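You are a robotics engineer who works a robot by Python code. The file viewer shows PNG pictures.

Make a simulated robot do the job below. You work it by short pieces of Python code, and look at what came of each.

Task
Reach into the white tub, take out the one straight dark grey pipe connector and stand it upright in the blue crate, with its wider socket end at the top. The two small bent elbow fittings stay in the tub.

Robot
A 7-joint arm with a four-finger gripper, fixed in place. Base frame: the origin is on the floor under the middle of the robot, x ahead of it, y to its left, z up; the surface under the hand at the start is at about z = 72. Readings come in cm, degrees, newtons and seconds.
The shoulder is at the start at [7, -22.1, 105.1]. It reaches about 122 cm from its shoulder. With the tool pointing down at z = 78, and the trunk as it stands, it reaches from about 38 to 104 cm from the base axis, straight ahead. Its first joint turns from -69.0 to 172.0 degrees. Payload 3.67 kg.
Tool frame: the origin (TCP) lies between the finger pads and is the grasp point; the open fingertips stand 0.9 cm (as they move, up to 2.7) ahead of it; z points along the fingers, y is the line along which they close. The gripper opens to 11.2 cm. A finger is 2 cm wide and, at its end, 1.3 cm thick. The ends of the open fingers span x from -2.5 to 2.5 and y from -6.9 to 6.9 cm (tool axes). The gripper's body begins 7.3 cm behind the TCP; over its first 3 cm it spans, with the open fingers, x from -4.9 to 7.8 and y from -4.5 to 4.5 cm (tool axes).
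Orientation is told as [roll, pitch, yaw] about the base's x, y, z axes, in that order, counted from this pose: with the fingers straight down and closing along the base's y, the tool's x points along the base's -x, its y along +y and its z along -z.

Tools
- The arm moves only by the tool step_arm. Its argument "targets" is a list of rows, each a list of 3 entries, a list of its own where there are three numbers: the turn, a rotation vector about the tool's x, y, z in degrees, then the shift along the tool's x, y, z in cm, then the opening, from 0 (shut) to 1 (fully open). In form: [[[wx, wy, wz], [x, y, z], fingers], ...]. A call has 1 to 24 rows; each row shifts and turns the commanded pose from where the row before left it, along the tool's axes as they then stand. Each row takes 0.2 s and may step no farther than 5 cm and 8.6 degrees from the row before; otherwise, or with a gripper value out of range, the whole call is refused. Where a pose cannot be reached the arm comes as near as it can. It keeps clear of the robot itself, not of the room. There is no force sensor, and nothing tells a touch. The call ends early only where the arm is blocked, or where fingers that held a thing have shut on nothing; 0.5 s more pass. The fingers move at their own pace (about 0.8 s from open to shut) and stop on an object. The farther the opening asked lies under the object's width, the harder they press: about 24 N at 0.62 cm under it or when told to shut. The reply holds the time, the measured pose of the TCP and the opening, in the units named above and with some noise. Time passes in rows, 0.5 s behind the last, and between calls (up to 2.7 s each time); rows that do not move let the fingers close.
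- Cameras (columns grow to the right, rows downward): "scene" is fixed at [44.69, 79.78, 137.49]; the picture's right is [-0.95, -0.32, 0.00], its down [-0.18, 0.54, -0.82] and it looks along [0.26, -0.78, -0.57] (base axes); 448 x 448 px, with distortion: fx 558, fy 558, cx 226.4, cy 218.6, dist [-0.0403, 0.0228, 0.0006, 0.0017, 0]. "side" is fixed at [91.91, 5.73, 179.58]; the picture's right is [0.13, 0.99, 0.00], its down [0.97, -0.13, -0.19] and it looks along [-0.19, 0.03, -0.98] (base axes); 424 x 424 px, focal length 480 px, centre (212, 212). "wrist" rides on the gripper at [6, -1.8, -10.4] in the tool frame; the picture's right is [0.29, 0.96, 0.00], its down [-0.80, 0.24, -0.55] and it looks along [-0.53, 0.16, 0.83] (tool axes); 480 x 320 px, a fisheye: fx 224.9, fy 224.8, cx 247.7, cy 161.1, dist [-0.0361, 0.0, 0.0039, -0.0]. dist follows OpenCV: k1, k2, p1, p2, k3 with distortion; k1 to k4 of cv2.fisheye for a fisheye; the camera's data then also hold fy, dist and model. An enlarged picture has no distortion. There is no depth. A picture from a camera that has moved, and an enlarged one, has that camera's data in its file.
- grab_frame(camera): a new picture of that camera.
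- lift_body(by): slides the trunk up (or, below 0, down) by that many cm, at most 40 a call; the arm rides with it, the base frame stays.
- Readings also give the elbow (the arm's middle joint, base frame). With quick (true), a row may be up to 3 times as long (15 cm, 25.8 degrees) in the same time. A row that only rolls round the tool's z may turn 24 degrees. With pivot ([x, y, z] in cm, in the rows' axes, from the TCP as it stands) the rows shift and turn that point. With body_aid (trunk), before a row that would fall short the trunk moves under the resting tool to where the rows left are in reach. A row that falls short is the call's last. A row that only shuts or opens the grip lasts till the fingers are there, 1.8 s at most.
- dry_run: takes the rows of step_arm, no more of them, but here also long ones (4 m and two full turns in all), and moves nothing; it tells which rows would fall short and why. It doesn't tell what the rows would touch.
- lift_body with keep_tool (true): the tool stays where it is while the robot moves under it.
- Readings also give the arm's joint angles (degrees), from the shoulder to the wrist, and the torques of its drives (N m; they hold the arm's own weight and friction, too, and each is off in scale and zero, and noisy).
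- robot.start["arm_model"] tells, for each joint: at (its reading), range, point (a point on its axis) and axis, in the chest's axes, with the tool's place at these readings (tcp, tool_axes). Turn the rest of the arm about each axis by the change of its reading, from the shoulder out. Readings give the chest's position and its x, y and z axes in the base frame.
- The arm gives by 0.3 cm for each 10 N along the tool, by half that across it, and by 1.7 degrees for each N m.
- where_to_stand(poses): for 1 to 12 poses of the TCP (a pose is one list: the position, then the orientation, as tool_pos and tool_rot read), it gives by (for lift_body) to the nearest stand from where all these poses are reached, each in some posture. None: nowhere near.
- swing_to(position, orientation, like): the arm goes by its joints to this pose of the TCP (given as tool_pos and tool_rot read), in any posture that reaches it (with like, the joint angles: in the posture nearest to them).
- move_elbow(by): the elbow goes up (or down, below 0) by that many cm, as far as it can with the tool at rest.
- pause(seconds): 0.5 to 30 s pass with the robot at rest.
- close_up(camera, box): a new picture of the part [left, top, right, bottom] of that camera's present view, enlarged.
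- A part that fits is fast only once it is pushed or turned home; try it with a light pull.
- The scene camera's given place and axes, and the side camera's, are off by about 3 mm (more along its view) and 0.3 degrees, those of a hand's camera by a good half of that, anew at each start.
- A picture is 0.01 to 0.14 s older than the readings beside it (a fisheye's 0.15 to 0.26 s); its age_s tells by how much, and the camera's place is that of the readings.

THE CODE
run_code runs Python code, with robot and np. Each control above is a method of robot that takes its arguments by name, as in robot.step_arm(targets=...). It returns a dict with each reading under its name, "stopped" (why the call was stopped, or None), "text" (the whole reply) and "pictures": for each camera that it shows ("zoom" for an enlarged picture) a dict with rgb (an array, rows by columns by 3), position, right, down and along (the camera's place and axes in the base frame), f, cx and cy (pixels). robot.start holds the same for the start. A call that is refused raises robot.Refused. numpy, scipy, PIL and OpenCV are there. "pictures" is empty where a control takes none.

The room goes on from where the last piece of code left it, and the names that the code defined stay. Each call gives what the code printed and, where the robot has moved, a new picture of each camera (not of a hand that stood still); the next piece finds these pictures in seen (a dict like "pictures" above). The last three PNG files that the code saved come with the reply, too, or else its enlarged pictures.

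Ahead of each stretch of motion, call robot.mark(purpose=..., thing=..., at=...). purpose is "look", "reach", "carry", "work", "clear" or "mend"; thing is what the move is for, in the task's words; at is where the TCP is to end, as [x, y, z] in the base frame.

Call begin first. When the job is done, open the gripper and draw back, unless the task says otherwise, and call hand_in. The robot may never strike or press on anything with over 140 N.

Request:
begin()

```text
The code runs in /workdir/runs/start0.
t: 0.0
tool_pos: [69.35, 24.32, 97.19]
tool_rot: [0.1, 0.0, 0.0]
gripper_width: 11.18
joint angles: [112.3, 3.3, 78.3, 84.5, 113.3, 82.6, -102.6]
joint torques: [45.02, 6.93, 17.69, -6.64, -0.02, -0.01, -0.1]
elbow: [55.4, -21.53, 124.13]
trunk travel left (down, up): [-49.9, 34.1]
chest position: [0.07, -0.04, 105.14]
chest axes: [[1.0, 0.0004, -0.0002], [-0.0004, 1.0, 0.0002], [0.0002, -0.0002, 1.0]]
at 0 s; pictures: scene, wrist, side
```

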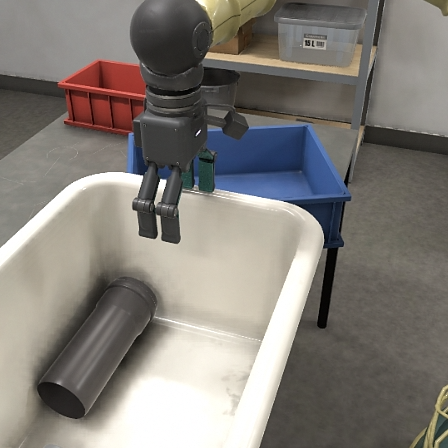

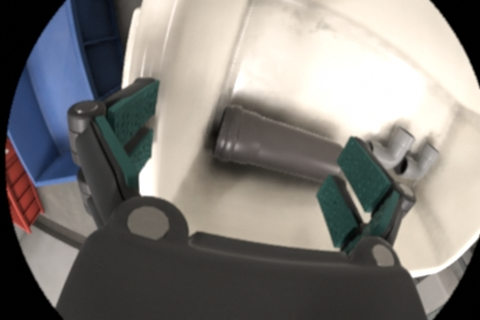

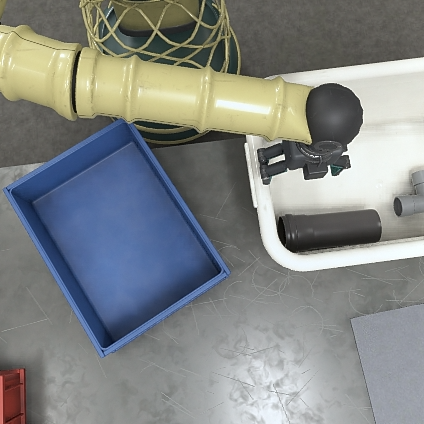

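```python
print(robot.start.keys())
print(robot.start['text'])
print(robot.start['arm_model'])
for k,v in robot.start['pictures'].items():
    print(k,{a:b for a,b in v.items() if a!='rgb'})
z1=robot.close_up(camera='side',box=[264,170,404,290])
z2=robot.close_up(camera='scene',box=[20,260,190,430])
z3=robot.close_up(camera='wrist',box=[190,70,450,240])
for z in (z1,z2,z3):
    print(z['text'])
    print({a:(b if a!='rgb' else b.shape) for a,b in z['pictures']['zoom'].items()})
```

```text
dict_keys(['stopped', 'text', 't', 'tool_pos', 'tool_rot', 'gripper_width', 'joint angles', 'joint torques', 'elbow', 'trunk travel left (down, up)', 'chest position', 'chest axes', 'pictures', 'arm_model'])
t: 0.0
tool_pos: [69.35, 24.32, 97.19]
tool_rot: [0.1, 0.0, 0.0]
gripper_width: 11.18
joint angles: [112.3, 3.3, 78.3, 84.5, 113.3, 82.6, -102.6]
joint torques: [45.02, 6.93, 17.69, -6.64, -0.02, -0.01, -0.1]
elbow: [55.4, -21.53, 124.13]
trunk travel left (down, up): [-49.9, 34.1]
chest position: [0.07, -0.04, 105.14]
chest axes: [[1.0, 0.0004, -0.0002], [-0.0004, 1.0, 0.0002], [0.0002, -0.0002, 1.0]]
{'at': [112.3, 3.27, 78.32, 84.47, 113.31, 82.59, -102.61], 'range': [[-66.0, 170.0], [-23.0, 147.0], [-147.0, 147.0], [2.0, 144.0], [-164.0, 164.0], [-115.0, 115.0], [-172.0, 172.0]], 'point': [[6.98, -13.6, 0.01], [6.98, -22.13, 0.01], [21.38, -23.02, 5.93], [55.47, -21.52, 19.12], [62.12, -7.21, 18.57], [69.21, 24.38, 14.36], [69.21, 24.38, 8.86]], 'axis': [[0.0, -1.0, 0.0002], [0.3797, -0.0002, -0.9251], [0.9236, -0.057, 0.3791], [-0.3611, 0.2023, 0.9103], [0.217, 0.9676, -0.129], [-0.9758, 0.2187, -0.0009], [0.0009, -0.0002, -1.0]], 'slides': [False, False, False, False, False, False, False], 'tcp': [69.23, 24.37, -7.79], 'tool_axes': [[-1.0, 0.0004, -0.0009], [0.0004, 1.0, -0.0002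], [0.0009, -0.0002, -1.0]]}
scene {'position': array([ 44.69,  79.78, 137.49]), 'right': array([-0.9477, -0.3191,  0.    ]), 'down': array([-0.1829,  0.543 , -0.8196]), 'along': array([ 0.2615, -0.7767, -0.573 ]), 'f': 558.0, 'cx': 226.4, 'cy': 218.6, 'fy': 558.0, 'dist': array([-0.0403,  0.0228,  0.0006,  0.0017,  0.    ]), 'model': 'radial', 'age_s': 0.081}
wrist {'position': array([ 63.3 ,  22.49, 107.72]), 'right': array([-0.2881,  0.9576,  0.0014]), 'down': array([0.798 , 0.2393, 0.5532]), 'along': array([ 0.5294,  0.1605, -0.8331]), 'f': 224.9, 'cx': 247.7, 'cy': 161.1, 'fy': 224.8, 'dist': array([-0.0361,  0.    ,  0.0039, -0.    ]), 'model': 'fisheye', 'age_s': 0.213}
side {'position': array([ 91.91,   5.73, 179.58]), 'right': array([0.1304, 0.9915, 0.    ]), 'down': array([ 0.9727, -0.128 , -0.1938]), 'along': array([-0.1922,  0.0253, -0.981 ]), 'f': 480.1, 'cx': 212.0, 'cy': 212.0, 'age_s': 0.065}
3.03 times; it has an f, cx and cy of its own
{'position': array([ 91.91,   5.73, 179.58]), 'right': array([0.1304, 0.9915, 0.    ]), 'down': array([ 0.9727, -0.128 , -0.1938]), 'along': array([-0.1922,  0.0253, -0.981 ]), 'f': 1454.0, 'cx': -157.5, 'cy': 157.5, 'age_s': 0.065, 'rgb': (424, 424, 3)}
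2.60 times; it has an f, cx and cy of its own
{'position': array([ 44.69,  79.78, 137.49]), 'right': array([-0.9477, -0.3191,  0.    ]), 'down': array([-0.1829,  0.543 , -0.8196]), 'along': array([ 0.2615, -0.7767, -0.573 ]), 'f': 1449.8, 'cx': 542.5, 'cy': -107.3, 'age_s': 0.081, 'rgb': (448, 448, 3)}
1.21 times; it has an f, cx and cy of its own
{'position': array([ 63.3 ,  22.49, 107.72]), 'right': array([-0.2881,  0.9576,  0.0014]), 'down': array([0.798 , 0.2393, 0.5532]), 'along': array([ 0.5294,  0.1605, -0.8331]), 'f': 271.7, 'cx': 76.1, 'cy': 254.3, 'age_s': 0.213, 'rgb': (480, 480, 3)}
at 0 s; pictures: 002_zoom.png, 003_zoom.png, 004_zoom.png
```

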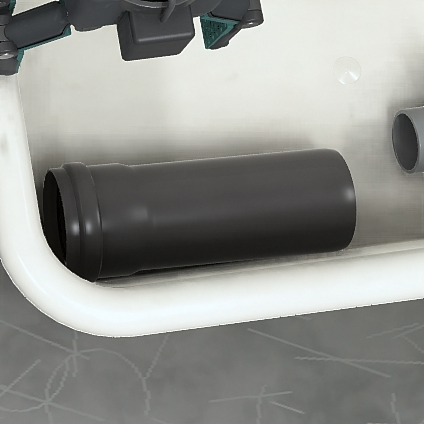

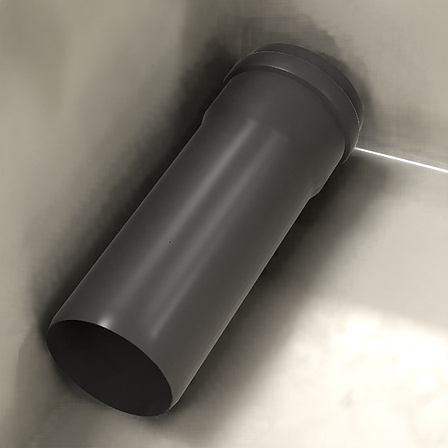

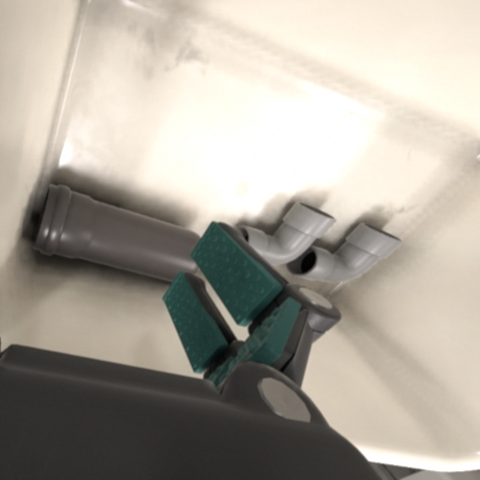

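```python
import cv2
from PIL import Image, ImageDraw
from scipy.spatial.transform import Rotation as Rot
from scipy.optimize import least_squares
np.set_printoptions(precision=2,suppress=True)
P0=robot.start['pictures']
def basis(c):
    return np.array([c['right'],c['down'],c['along']],float)
def ray(c,uv):
    u,v=uv
    K=np.array([[c['f'],0,c['cx']],[0,c.get('fy',c['f']),c['cy']],[0,0,1.]])
    if 'dist' in c and c.get('model')=='fisheye':
        p=cv2.fisheye.undistortPoints(np.array([[[u,v]]],float),K,np.array(c['dist'],float))[0,0]
    elif 'dist' in c:
        p=cv2.undistortPoints(np.array([[[u,v]]],float),K,np.array(c['dist'],float))[0,0]
    else:
        p=np.array([(u-c['cx'])/c['f'],(v-c['cy'])/c['f']])
    d=basis(c).T@np.array([p[0],p[1],1]); return np.array(c['position'],float),d/np.linalg.norm(d)
def proj(c,X):
    X=np.atleast_2d(np.array(X,float)); Y=(X-np.array(c['position']))@basis(c).T
    K=np.array([[c['f'],0,c['cx']],[0,c.get('fy',c['f']),c['cy']],[0,0,1.]])
    if 'dist' in c and c.get('model')=='fisheye':
        return cv2.fisheye.projectPoints(Y[None],np.zeros(3),np.zeros(3),K,np.array(c['dist'],float))[0][0]
    if 'dist' in c:
        return cv2.projectPoints(Y,np.zeros(3),np.zeros(3),K,np.array(c['dist'],float))[0][:,0]
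    return np.c_[c['cx']+c['f']*Y[:,0]/Y[:,2],c['cy']+c['f']*Y[:,1]/Y[:,2]]
def tri(*obs):
    A=np.zeros((3,3));b=np.zeros(3);rs=[]
    for c,uv in obs:
        o,d=ray(c,uv);M=np.eye(3)-np.outer(d,d);A+=M;b+=M@o;rs.append((o,M))
    X=np.linalg.solve(A,b)
    return X,[round(float(np.linalg.norm(M@(X-o))),2) for o,M in rs]
def onz(c,uv,z):
    o,d=ray(c,uv);return o+d*(z-o[2])/d[2]
def save(c,name,s=2,g=1.0):
    im=(255*(c['rgb']/255.)**g).astype(np.uint8)
    Image.fromarray(im).resize((im.shape[1]*s,im.shape[0]*s),Image.LANCZOS).save(name)
Z1,Z2,Z3=[z['pictures']['zoom'] for z in (z1,z2,z3)]
save(P0['scene'],'a.png');save(P0['side'],'b.png');save(P0['wrist'],'c.png')
```

```text
at 0 s; pictures: a.png, b.png, c.png
```

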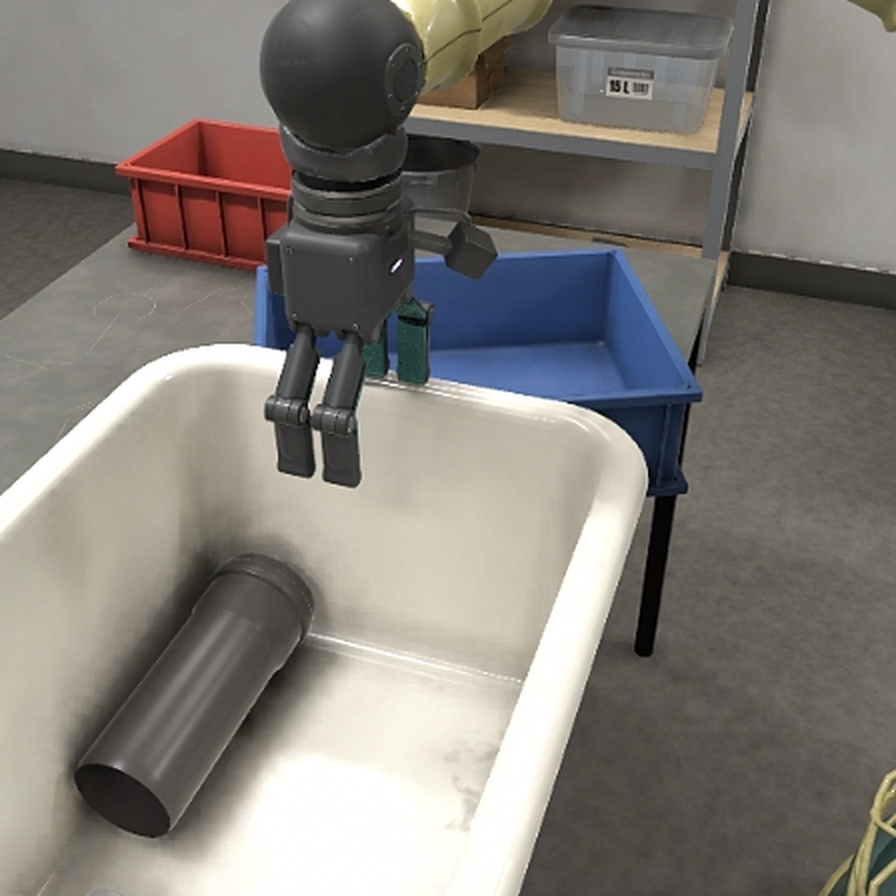

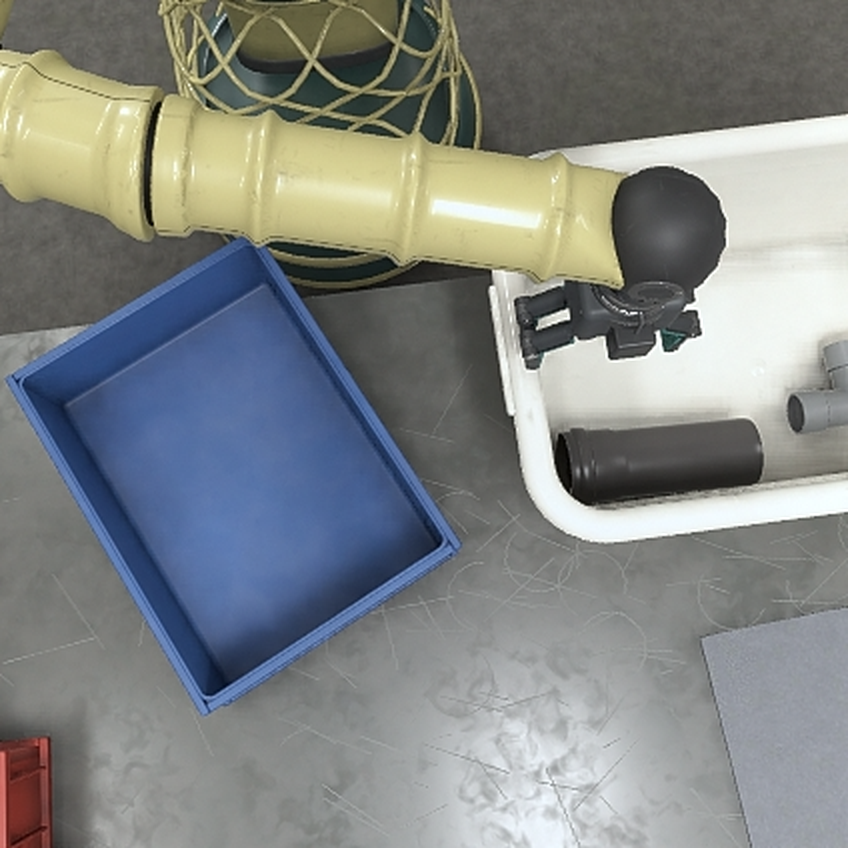

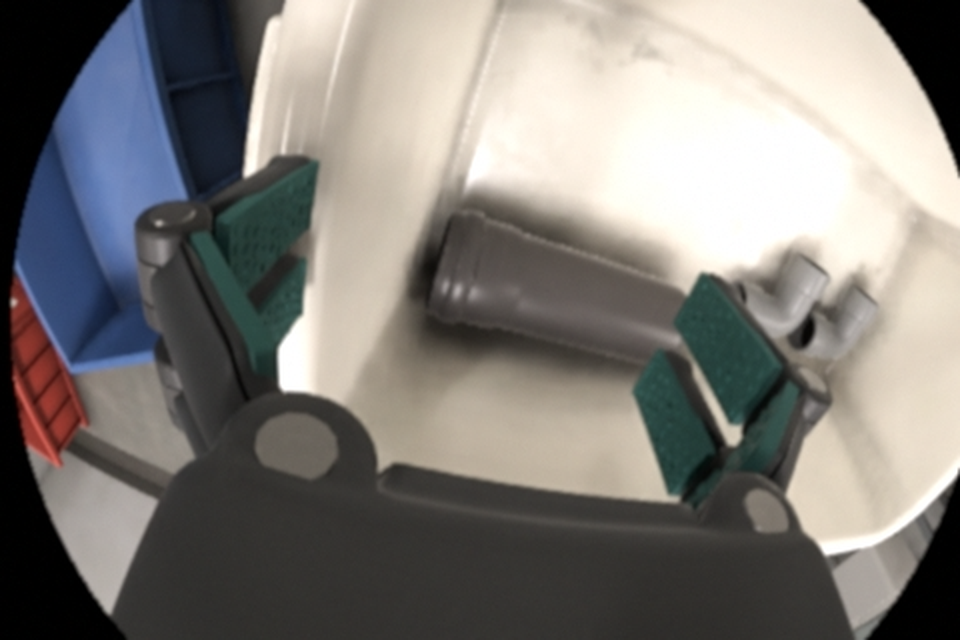

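```python
def zoom(cam,box):
    return robot.close_up(camera=cam,box=box)['pictures']['zoom']
Z4=zoom('side',[265,195,340,270])
Z5=zoom('side',[345,190,420,265])
Z6=zoom('wrist',[195,85,355,225])
save(Z4,'a.png',2,0.7);save(Z5,'b.png',2,0.9);save(Z6,'c.png',2,1)
```

```text
at 0 s; pictures: a.png, b.png, c.png
```

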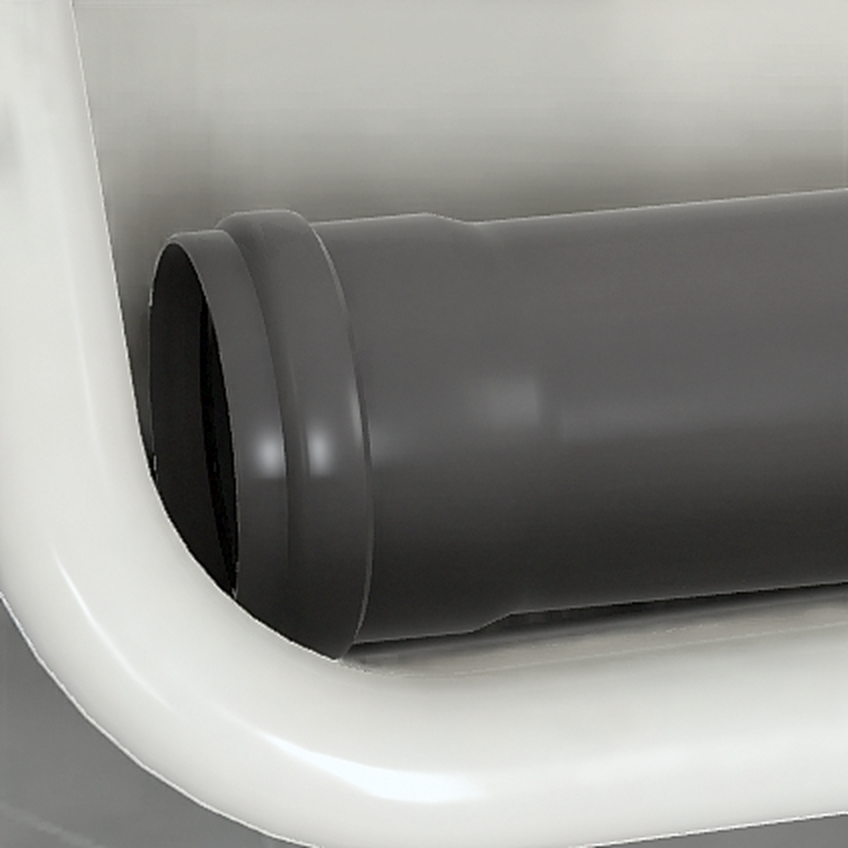

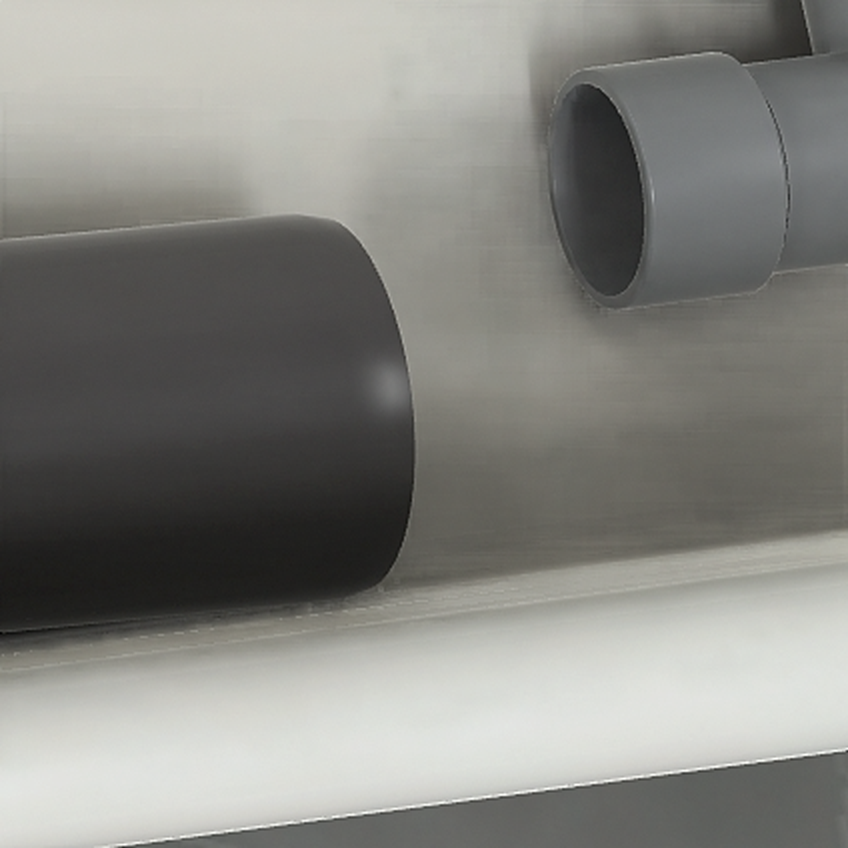

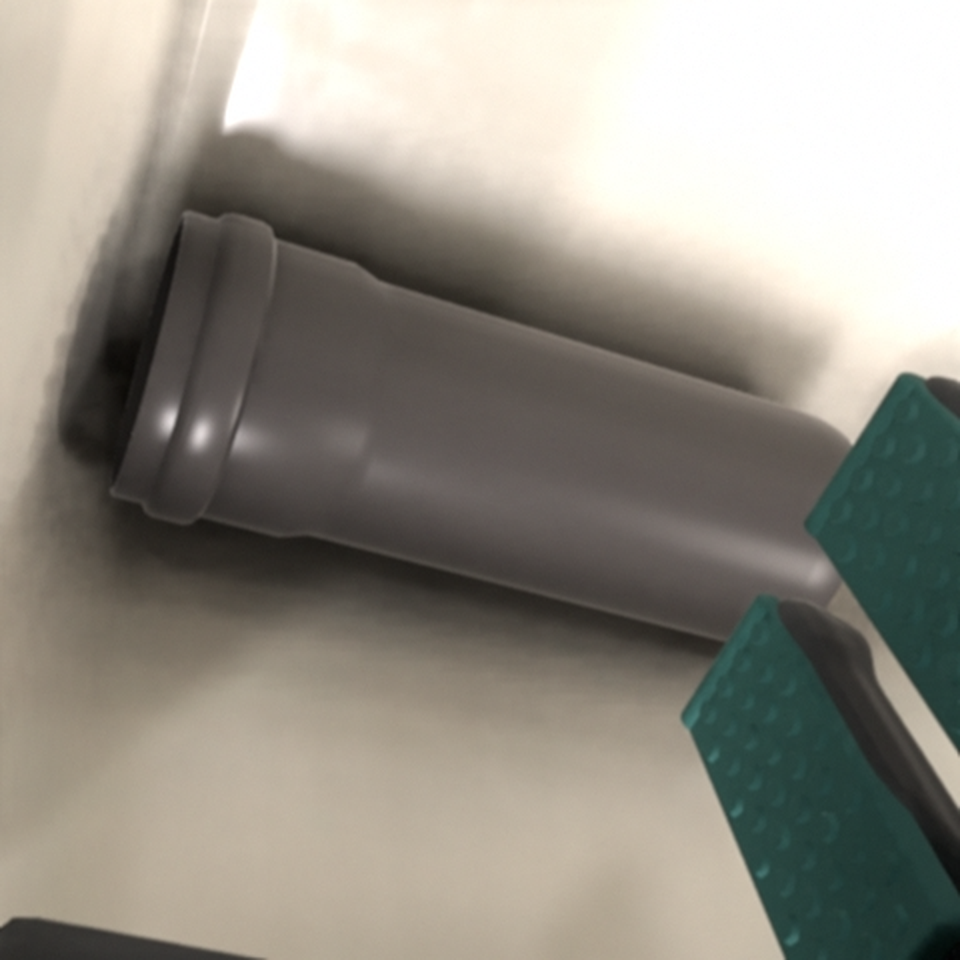

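```python
sil=[(Z4,np.array(p)/2) for p in [(480,222),(847,188),(520,612),(847,582)]]+[(Z5,np.array(p)/2) for p in [(0,239),(280,215),(0,631),(330,598)]]+[(Z6,np.array(p)/2) for p in [(390,284),(780,405),(320,535),(720,638)]]+[(Z2,p) for p in [(198,130),(55,318),(310,200),(180,398)]]
def axis(p):
    A=np.array([p[0],25,p[1]]);B=np.array([p[2],45,p[3]]);return A,(B-A)/np.linalg.norm(B-A)
def res(p):
    A,a=axis(p);r=[]
    for c,uv in sil:
        o,d=ray(c,uv);n=np.cross(a,d);n/=np.linalg.norm(n)
        r.append(abs((o-A)@n)-p[4])
    return r
s=least_squares(res,[78,76,80,76,3.75]);print(s.x,np.array(s.fun))
A,a=axis(s.x);print(A,a)
def along(c,uv):
    o,d=ray(c,uv);t=np.linalg.lstsq(np.c_[a,-d],o-A,rcond=None)[0]
    return round(t[0],2),round(np.linalg.norm(A+a*t[0]-o-d*t[1]),2)
for nm,c,uv in [('sock',Z4,(175,234)),('bead',Z4,(265,210)),('bell',Z4,(425,213)),('bell',Z4,(470,631)),('sock',Z6,(186,212)),('sock',Z6,(112,495)),('bead',Z6,(245,215)),('bead',Z6,(175,520)),('bell',Z6,(355,264)),('end',Z5,(325,217)),('end',Z5,(365,591))]:
    print(nm,along(c,np.array(uv)/2))
print(along(Z2,(110,368)))
Z7=zoom('scene',[0,150,200,350]);Z8=zoom('scene',[170,110,370,310]);Z9=zoom('side',[224,70,424,290])
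save(Z7,'a.png',2,1.5);save(Z8,'b.png',2,1);save(Z9,'c.png',2,2)
```

```text
[78.77 77.28 79.43 76.7   3.72] [-0.01 -0.    0.02  0.05  0.   -0.03  0.01 -0.02  0.22  0.22 -0.22 -0.27
  0.26  0.17 -0.2  -0.22]
[78.77 25.   77.28] [ 0.03  1.   -0.03]
sock (np.float64(-2.29), np.float64(4.02))
bead (np.float64(-0.53), np.float64(4.32))
bell (np.float64(2.53), np.float64(3.98))
bell (np.float64(2.55), np.float64(4.01))
sock (np.float64(-2.33), np.float64(4.17))
sock (np.float64(-2.28), np.float64(3.88))
bead (np.float64(-0.78), np.float64(4.56))
bead (np.float64(-0.41), np.float64(4.12))
bell (np.float64(2.55), np.float64(4.18))
end (np.float64(18.18), np.float64(3.57))
end (np.float64(18.13), np.float64(3.63))
(np.float64(18.53), np.float64(0.23))
at 0 s; pictures: a.png, b.png, c.png
```

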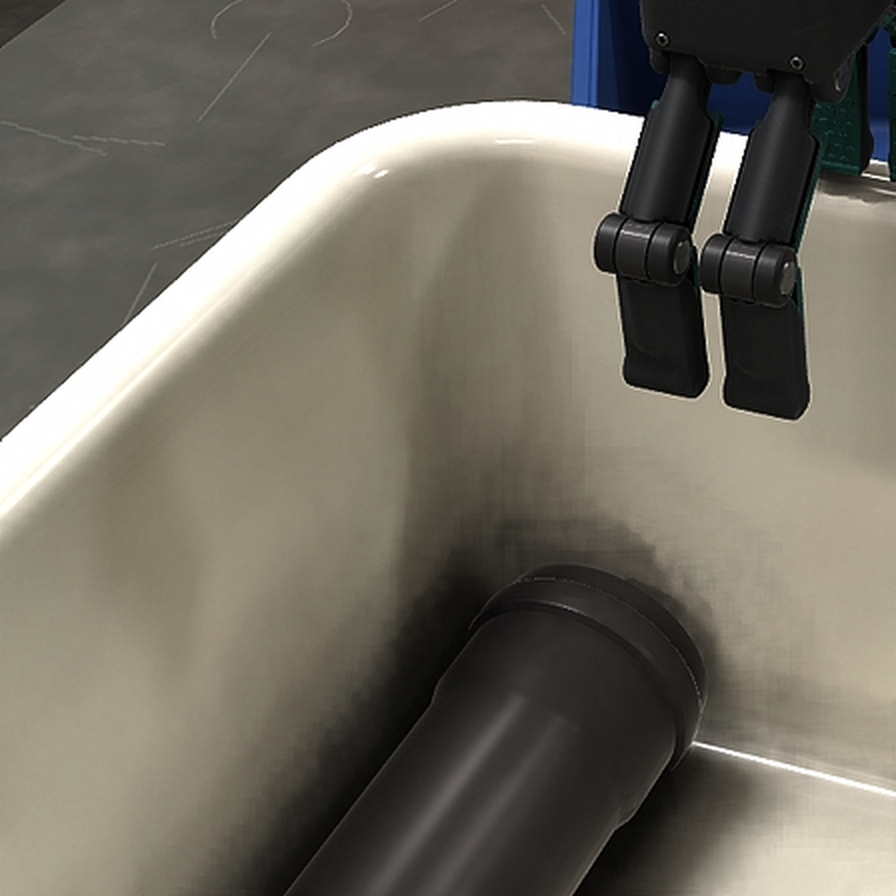

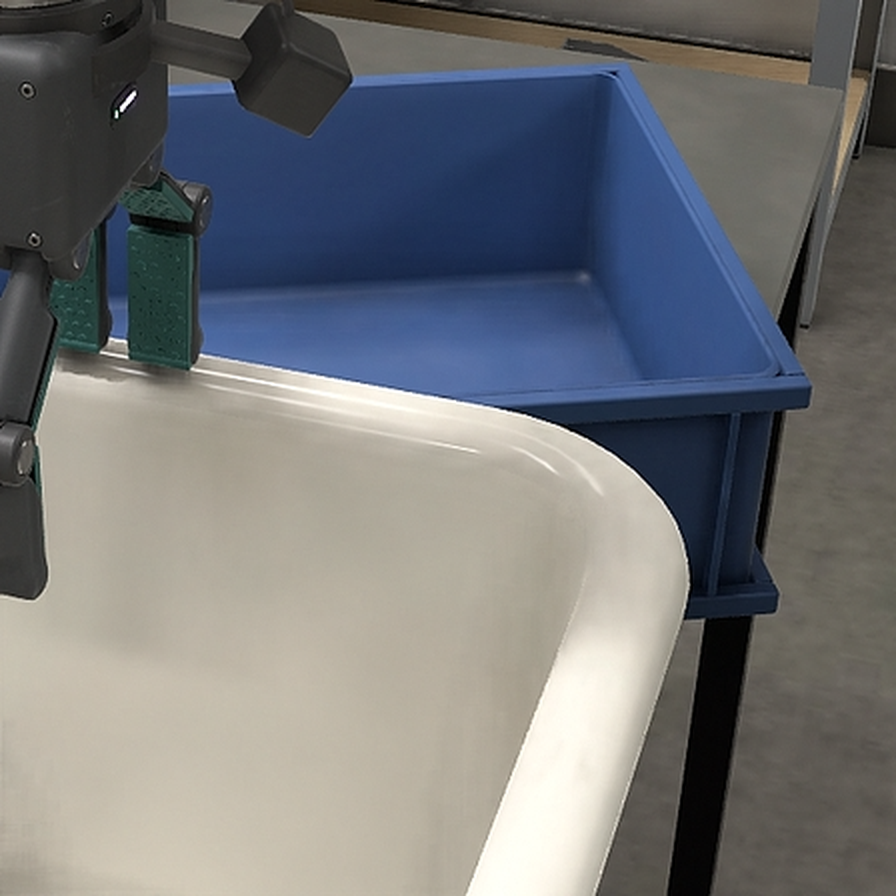

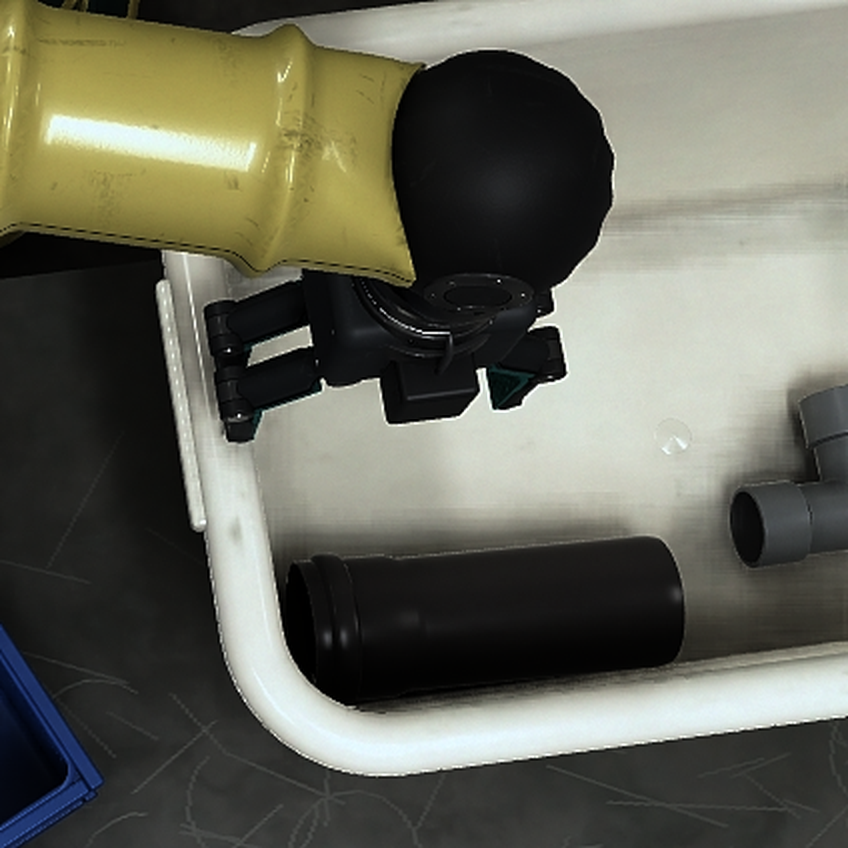

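```python
h=lambda *p:np.array(p)/2
S,C,W=P0['side'],P0['scene'],P0['wrist']
print('crate near corner',tri((S,h(246,235)),(Z8,h(811,381))))
print('crate -y corner',tri((S,h(7,379)),(Z8,h(627,63))))
print('crate floor corner',tri((S,h(66,405)),(Z8,h(586,277))))
def plane(c,p,q):
    o,d=ray(c,p);_,e=ray(c,q);n=np.cross(d,e);n/=np.linalg.norm(n);return n,n@o
def line_at(pl1,pl2,ax,val):
    e=np.zeros(3);e[ax]=1
    return np.linalg.solve(np.array([pl1[0],pl2[0],e]),[pl1[1],pl2[1],val])
p1=plane(Z9,h(420,772),h(847,717));p2=plane(Z7,h(0,440),h(290,175));
for y in (25,35,45):print('far rim outer',line_at(p1,p2,1,y))
p1=plane(S,h(600,143),h(847,116));p2=plane(Z8,h(680,630),h(592,895));
for y in (25,35,45):print('near rim outer',line_at(p1,p2,1,y))
p1=plane(Z9,h(207,540),h(220,640));p2=plane(Z8,h(200,353),h(480,404));
for x in (60,75):print('-y rim outer',line_at(p1,p2,0,x))
for z in (73,77,85,92,95):
    print(z,'inner far',onz(Z5,h(847,562),z),onz(Z5,h(0,672),z),'edge2',onz(Z5,h(847,530),z),onz(Z5,h(400,588),z),'in -y',onz(Z4,h(72,0),z),onz(Z4,h(140,440),z))
Z10=zoom('wrist',[300,60,480,300]);Z11=zoom('scene',[0,330,118,448]);Z12=zoom('wrist',[100,0,320,240])
save(Z10,'a.png',2,2);save(Z11,'b.png',2,1);save(Z12,'c.png',2,2)
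```

```text
crate near corner (array([50.36, -7.85, 83.38]), [0.06, 0.06])
crate -y corner (array([ 63.11, -33.46,  84.01]), [0.15, 0.15])
crate floor corner (array([ 63.75, -31.49,  72.8 ]), [0.27, 0.27])
far rim outer [88.01 25.   95.7 ]
far rim outer [88.05 35.   95.69]
far rim outer [88.09 45.   95.67]
near rim outer [50.67 25.   95.51]
near rim outer [50.77 35.   95.44]
near rim outer [50.87 45.   95.37]
-y rim outer [60.  16.4 95.5]
-y rim outer [75.   16.09 95.34]
73 inner far [83.36 53.78 73.  ] [83.32 36.76 73.  ] edge2 [82.73 53.92 73.  ] [82.71 44.91 73.  ] in -y [68.88 22.41 73.  ] [77.91 22.36 73.  ]
77 inner far [83.68 51.98 77.  ] [83.65 35.59 77.  ] edge2 [83.08 52.11 77.  ] [83.06 43.44 77.  ] in -y [69.74 21.78 77.  ] [78.43 21.74 77.  ]
85 inner far [84.32 48.37 85.  ] [84.29 33.27 85.  ] edge2 [83.77 48.49 85.  ] [83.75 40.5  85.  ] in -y [71.47 20.53 85.  ] [79.48 20.49 85.  ]
92 inner far [84.88 45.21 92.  ] [84.86 31.23 92.  ] edge2 [84.37 45.33 92.  ] [84.35 37.92 92.  ] in -y [72.98 19.43 92.  ] [80.4 19.4 92. ]
95 inner far [85.12 43.86 95.  ] [85.1  30.35 95.  ] edge2 [84.63 43.97 95.  ] [84.61 36.82 95.  ] in -y [73.63 18.96 95.  ] [80.8  18.93 95.  ]
at 0 s; pictures: a.png, b.png, c.png
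```

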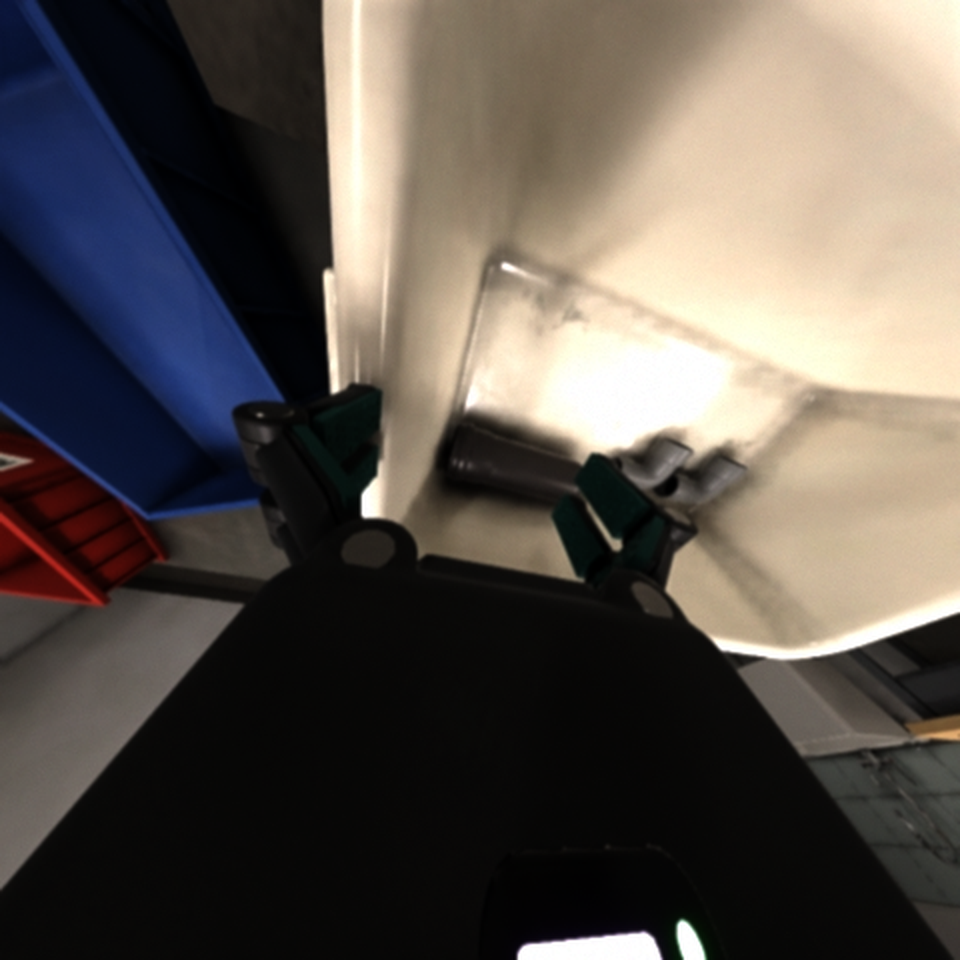

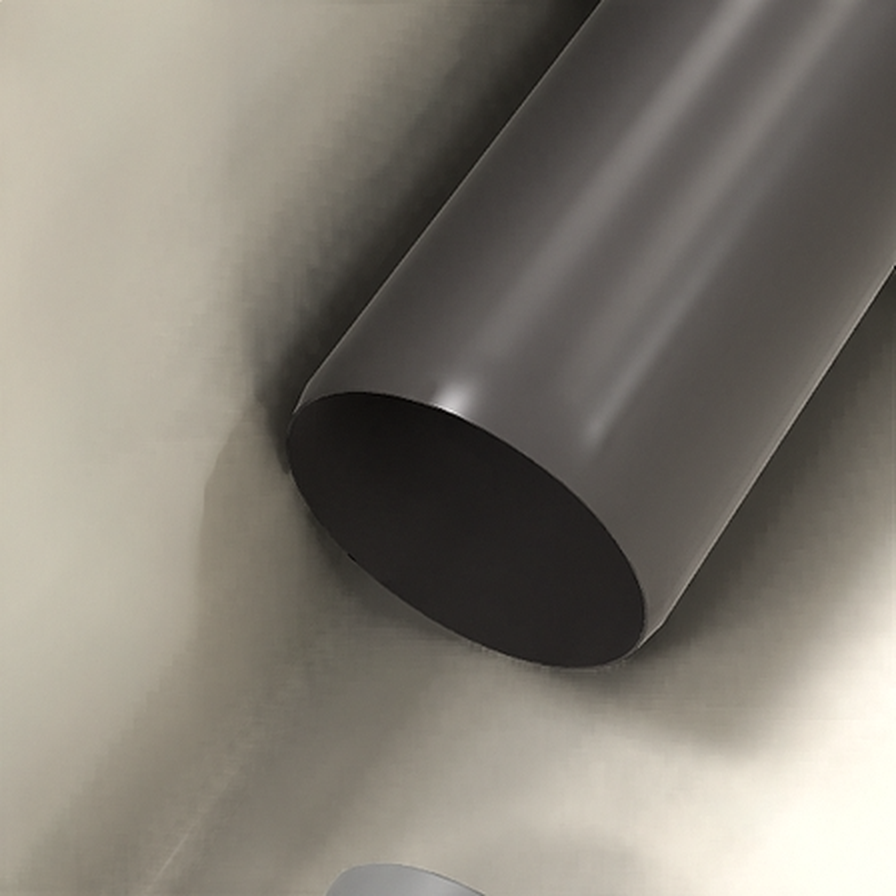

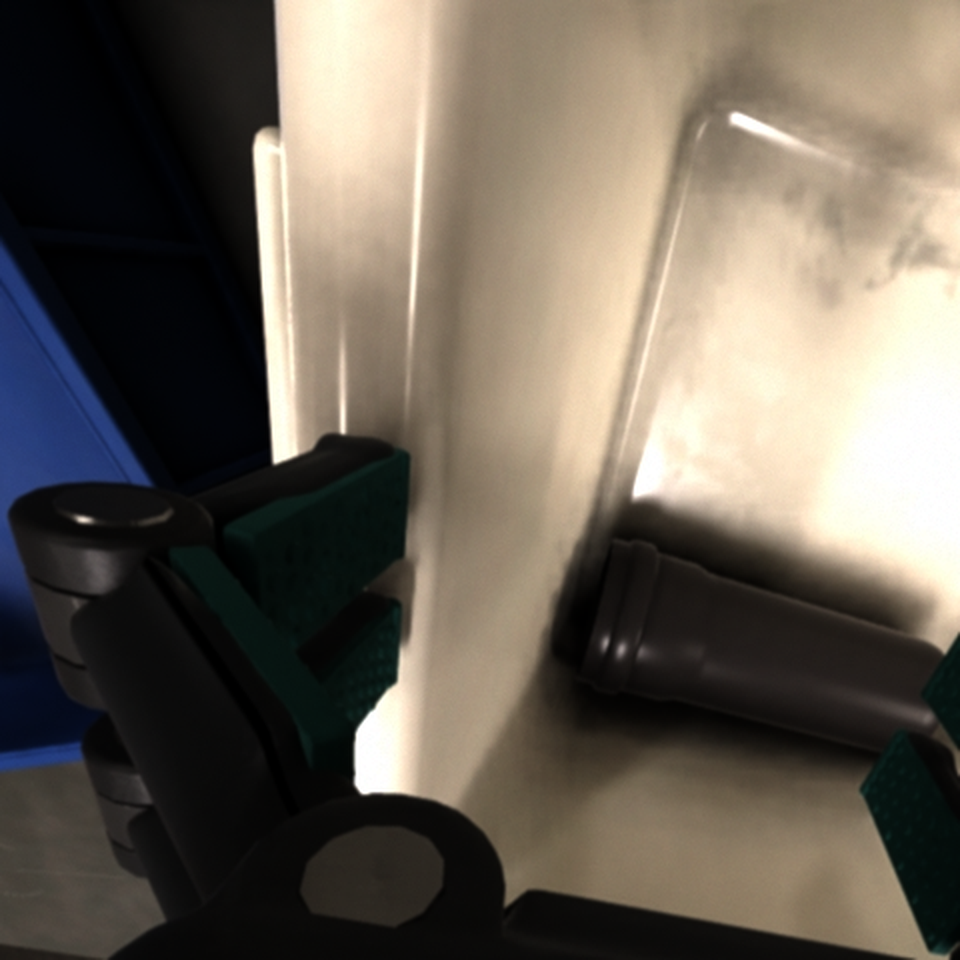

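```python
for z in (72.7,73.2):
    print('floor corners',onz(Z10,h(497,258),z),onz(Z10,h(815,395),z),onz(Z10,h(700,512),z),onz(Z12,h(705,112),z),onz(Z12,h(620,460),z), 'scene line',onz(Z7,h(700,745),z),onz(Z7,h(890,793),z),onz(Z11,h(200,810),z))
for p in [(246,235),(7,379),(205,714),(461,546)]:print('crate rim',onz(S,h(*p),83.7))
for p in [(66,405),(265,283),(222,684),(437,548)]:print('crate floor',onz(S,h(*p),72.6))
G1=zoom('scene',[120,150,220,250]);G2=zoom('scene',[110,0,270,190]);G3=zoom('side',[250,115,360,200])
save(G1,'a.png',2,0.6);save(G2,'b.png',2,0.6);save(G3,'c.png',2,0.6)
print(robot.dry_run(targets=[[[0,0,0],[0,8,-4],1],[[0,0,90],[0,0,0],1]])['text'])
```

```text
floor corners [56.12 22.44 72.7 ] [56.43 73.17 72.7 ] [80.13 75.52 72.7 ] [56.58 22.07 72.7 ] [71.42 22.04 72.7 ] scene line [76.19 22.02 72.7 ] [68.76 22.04 72.7 ] [83.2  47.56 72.7 ]
floor corners [56.22 22.44 73.2 ] [56.53 72.44 73.2 ] [79.89 74.76 73.2 ] [56.67 22.07 73.2 ] [71.31 22.05 73.2 ] scene line [75.95 22.47 73.2 ] [68.58 22.49 73.2 ] [82.9  47.81 73.2 ]
crate rim [50.44 -7.83 83.7 ]
crate rim [ 62.87 -33.66  83.7 ]
crate rim [ 98.54 -16.36  83.7 ]
crate rim [85.85 10.23 83.7 ]
crate floor [ 63.44 -31.69  72.6 ]
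crate floor [51.86 -7.76 72.6 ]
crate floor [ 96.44 -16.83  72.6 ]
crate floor [85.02  8.09 72.6 ]
every row is in reach
at 0 s; pictures: scene, wrist, side, a.png, b.png, c.png
```

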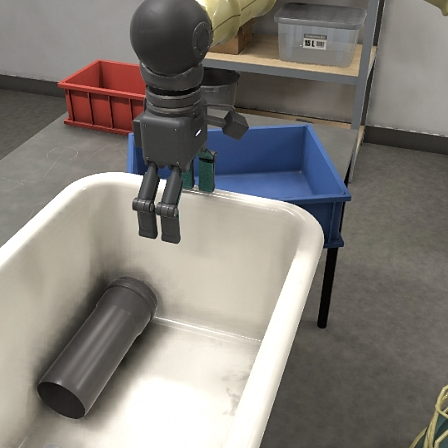

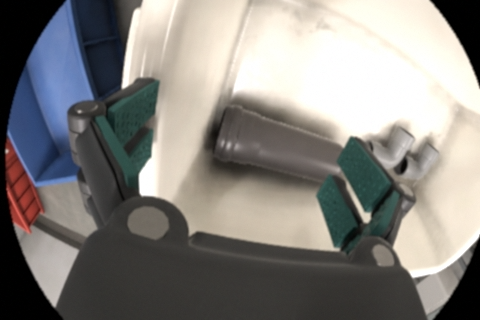

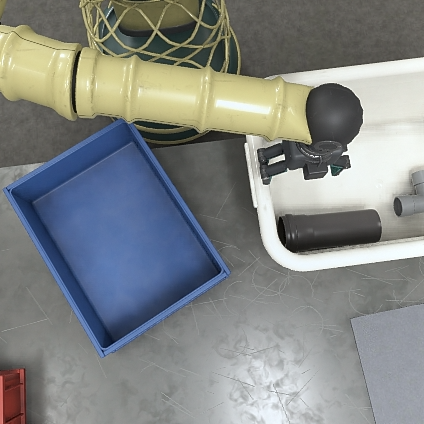

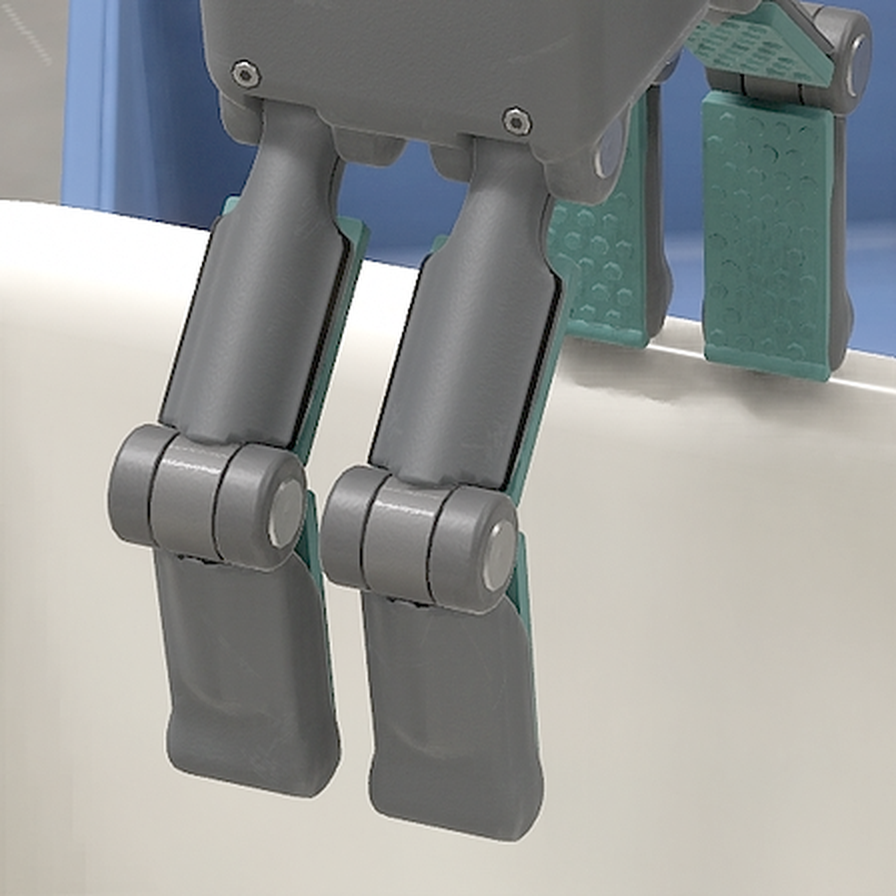

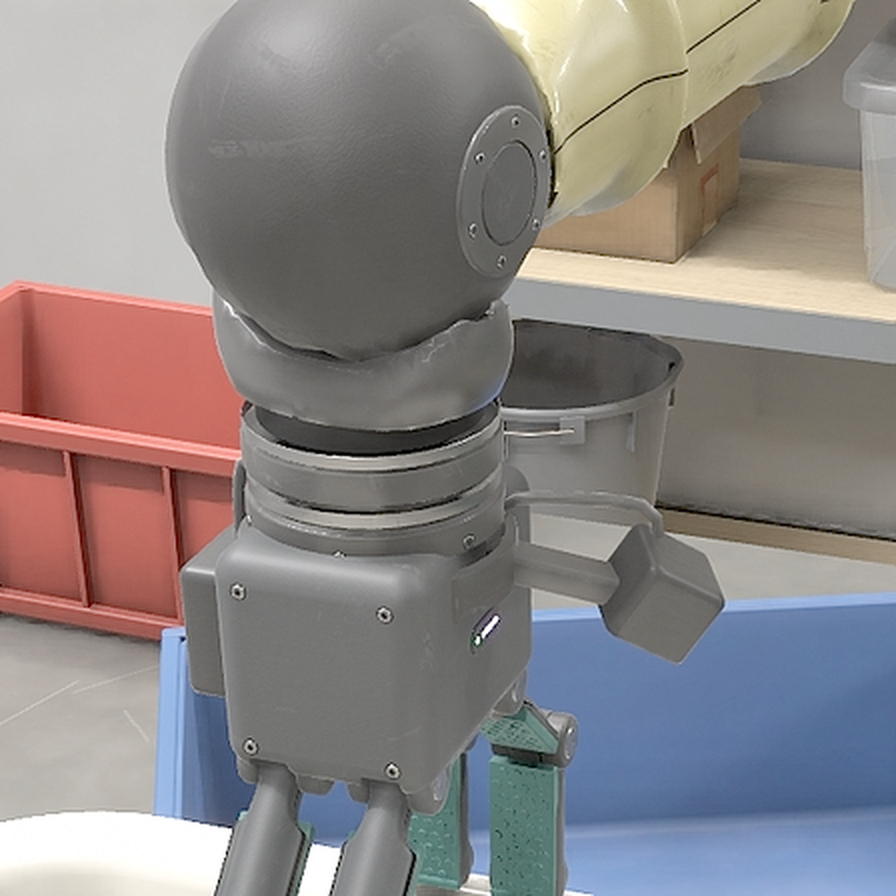

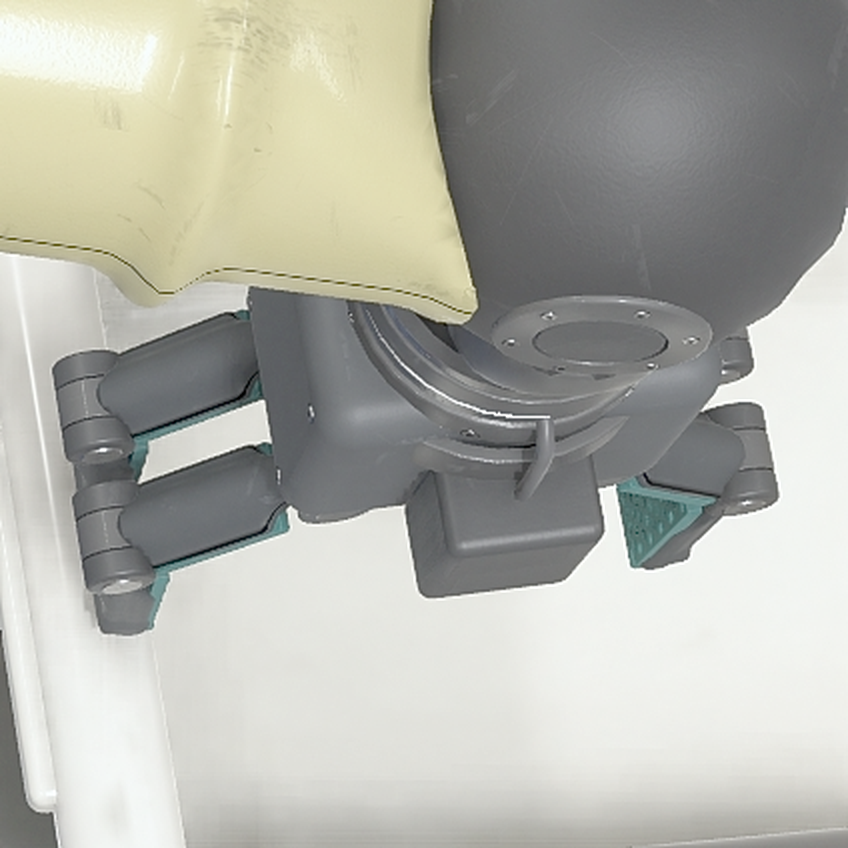

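```python
R0=np.diag([-1.,1,-1])
def Rof(rpy): return Rot.from_euler('xyz',rpy,degrees=True).as_matrix()@R0
def rpy(R): return Rot.from_matrix(R@R0.T).as_euler('xyz',degrees=True)
st=robot.start
p0=np.array(st['tool_pos']);Rs=Rof(st['tool_rot'])
tt=lambda X:Rs.T@(X-p0)
for nm,w,g in [('kn+y',(812,382),(502,557)),('kn-y',(172,214),(860,65)),('base+y',(766,510),(612,150)),('tip-y',(318,162),(826,380))]:
    X,e=tri((W,h(*w)),(G1,h(*g)));print(nm,tt(X),e)
def onx_tool(c,uv,x):
    o,d=ray(c,uv);o=tt(o);d=Rs.T@d;return o+d*(x-o[0])/d[0]
for w in [(296,445),(766,510),(172,214),(812,382)]:print(onx_tool(W,h(*w),2.75))
for w in [(318,162),(703,274)]:print(onx_tool(W,h(*w),2.5))
# wrist ball radius
o,d=ray(G2,h(166,160));b=np.array([69.3,24.33,119.45]);print('ball r',np.linalg.norm(np.cross(b-o,d)))
o,d=ray(G2,h(553,150));print('ball r',np.linalg.norm(np.cross(b-o,d)))
AM=st['arm_model']
q0=np.array(AM['at']);pts=np.array(AM['point']);axs=np.array(AM['axis']);axs/=np.linalg.norm(axs,axis=1)[:,None];rng=np.array(AM['range'])
def fk(q,chest):
    R=np.eye(3);t=np.zeros(3);J=[];Ax=[]
    for i in range(7):
        J.append(R@pts[i]+t+chest);Ax.append(R@axs[i])
        Ri=Rot.from_rotvec(axs[i]*np.radians(q[i]-q0[i])).as_matrix()
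        t=t+R@(pts[i]-Ri@pts[i]);R=R@Ri
    return R@np.array(AM['tcp'])+t+chest,R@np.array(AM['tool_axes']).T,np.array(J),np.array(Ax)
ch0=np.array(st['chest position'])
print(fk(q0,ch0))
```

```text
kn+y [ 2.41  7.21 -4.17] [0.12, 0.12]
kn-y [ 2.21 -7.21 -3.83] [0.15, 0.15]
base+y [ 2.41  3.13 -7.95] [0.09, 0.09]
tip-y [ 2.2  -5.68  0.86] [0.19, 0.19]
[ 2.75 -2.68 -8.13]
[ 2.75  2.76 -8.09]
[ 2.75 -6.64 -4.49]
[ 2.75  6.59 -4.54]
[ 2.5  -5.59  0.53]
[2.5  5.69 0.44]
ball r 4.73514839868984
ball r 4.101925584830791
(array([69.3 , 24.33, 97.35]), array([[-1.,  0.,  0.],
       [ 0.,  1., -0.],
       [-0., -0., -1.]]), array([[  7.05, -13.64, 105.15],
       [  7.05, -22.17, 105.15],
       [ 21.45, -23.06, 111.07],
       [ 55.54, -21.56, 124.26],
       [ 62.19,  -7.25, 123.71],
       [ 69.28,  24.34, 119.5 ],
       [ 69.28,  24.34, 114.  ]]), array([[ 0.  , -1.  ,  0.  ],
       [ 0.38, -0.  , -0.93],
       [ 0.92, -0.06,  0.38],
       [-0.36,  0.2 ,  0.91],
       [ 0.22,  0.97, -0.13],
       [-0.98,  0.22, -0.  ],
       [ 0.  , -0.  , -1.  ]]))
at 0 s; pictures: none, as the robot has not moved
```

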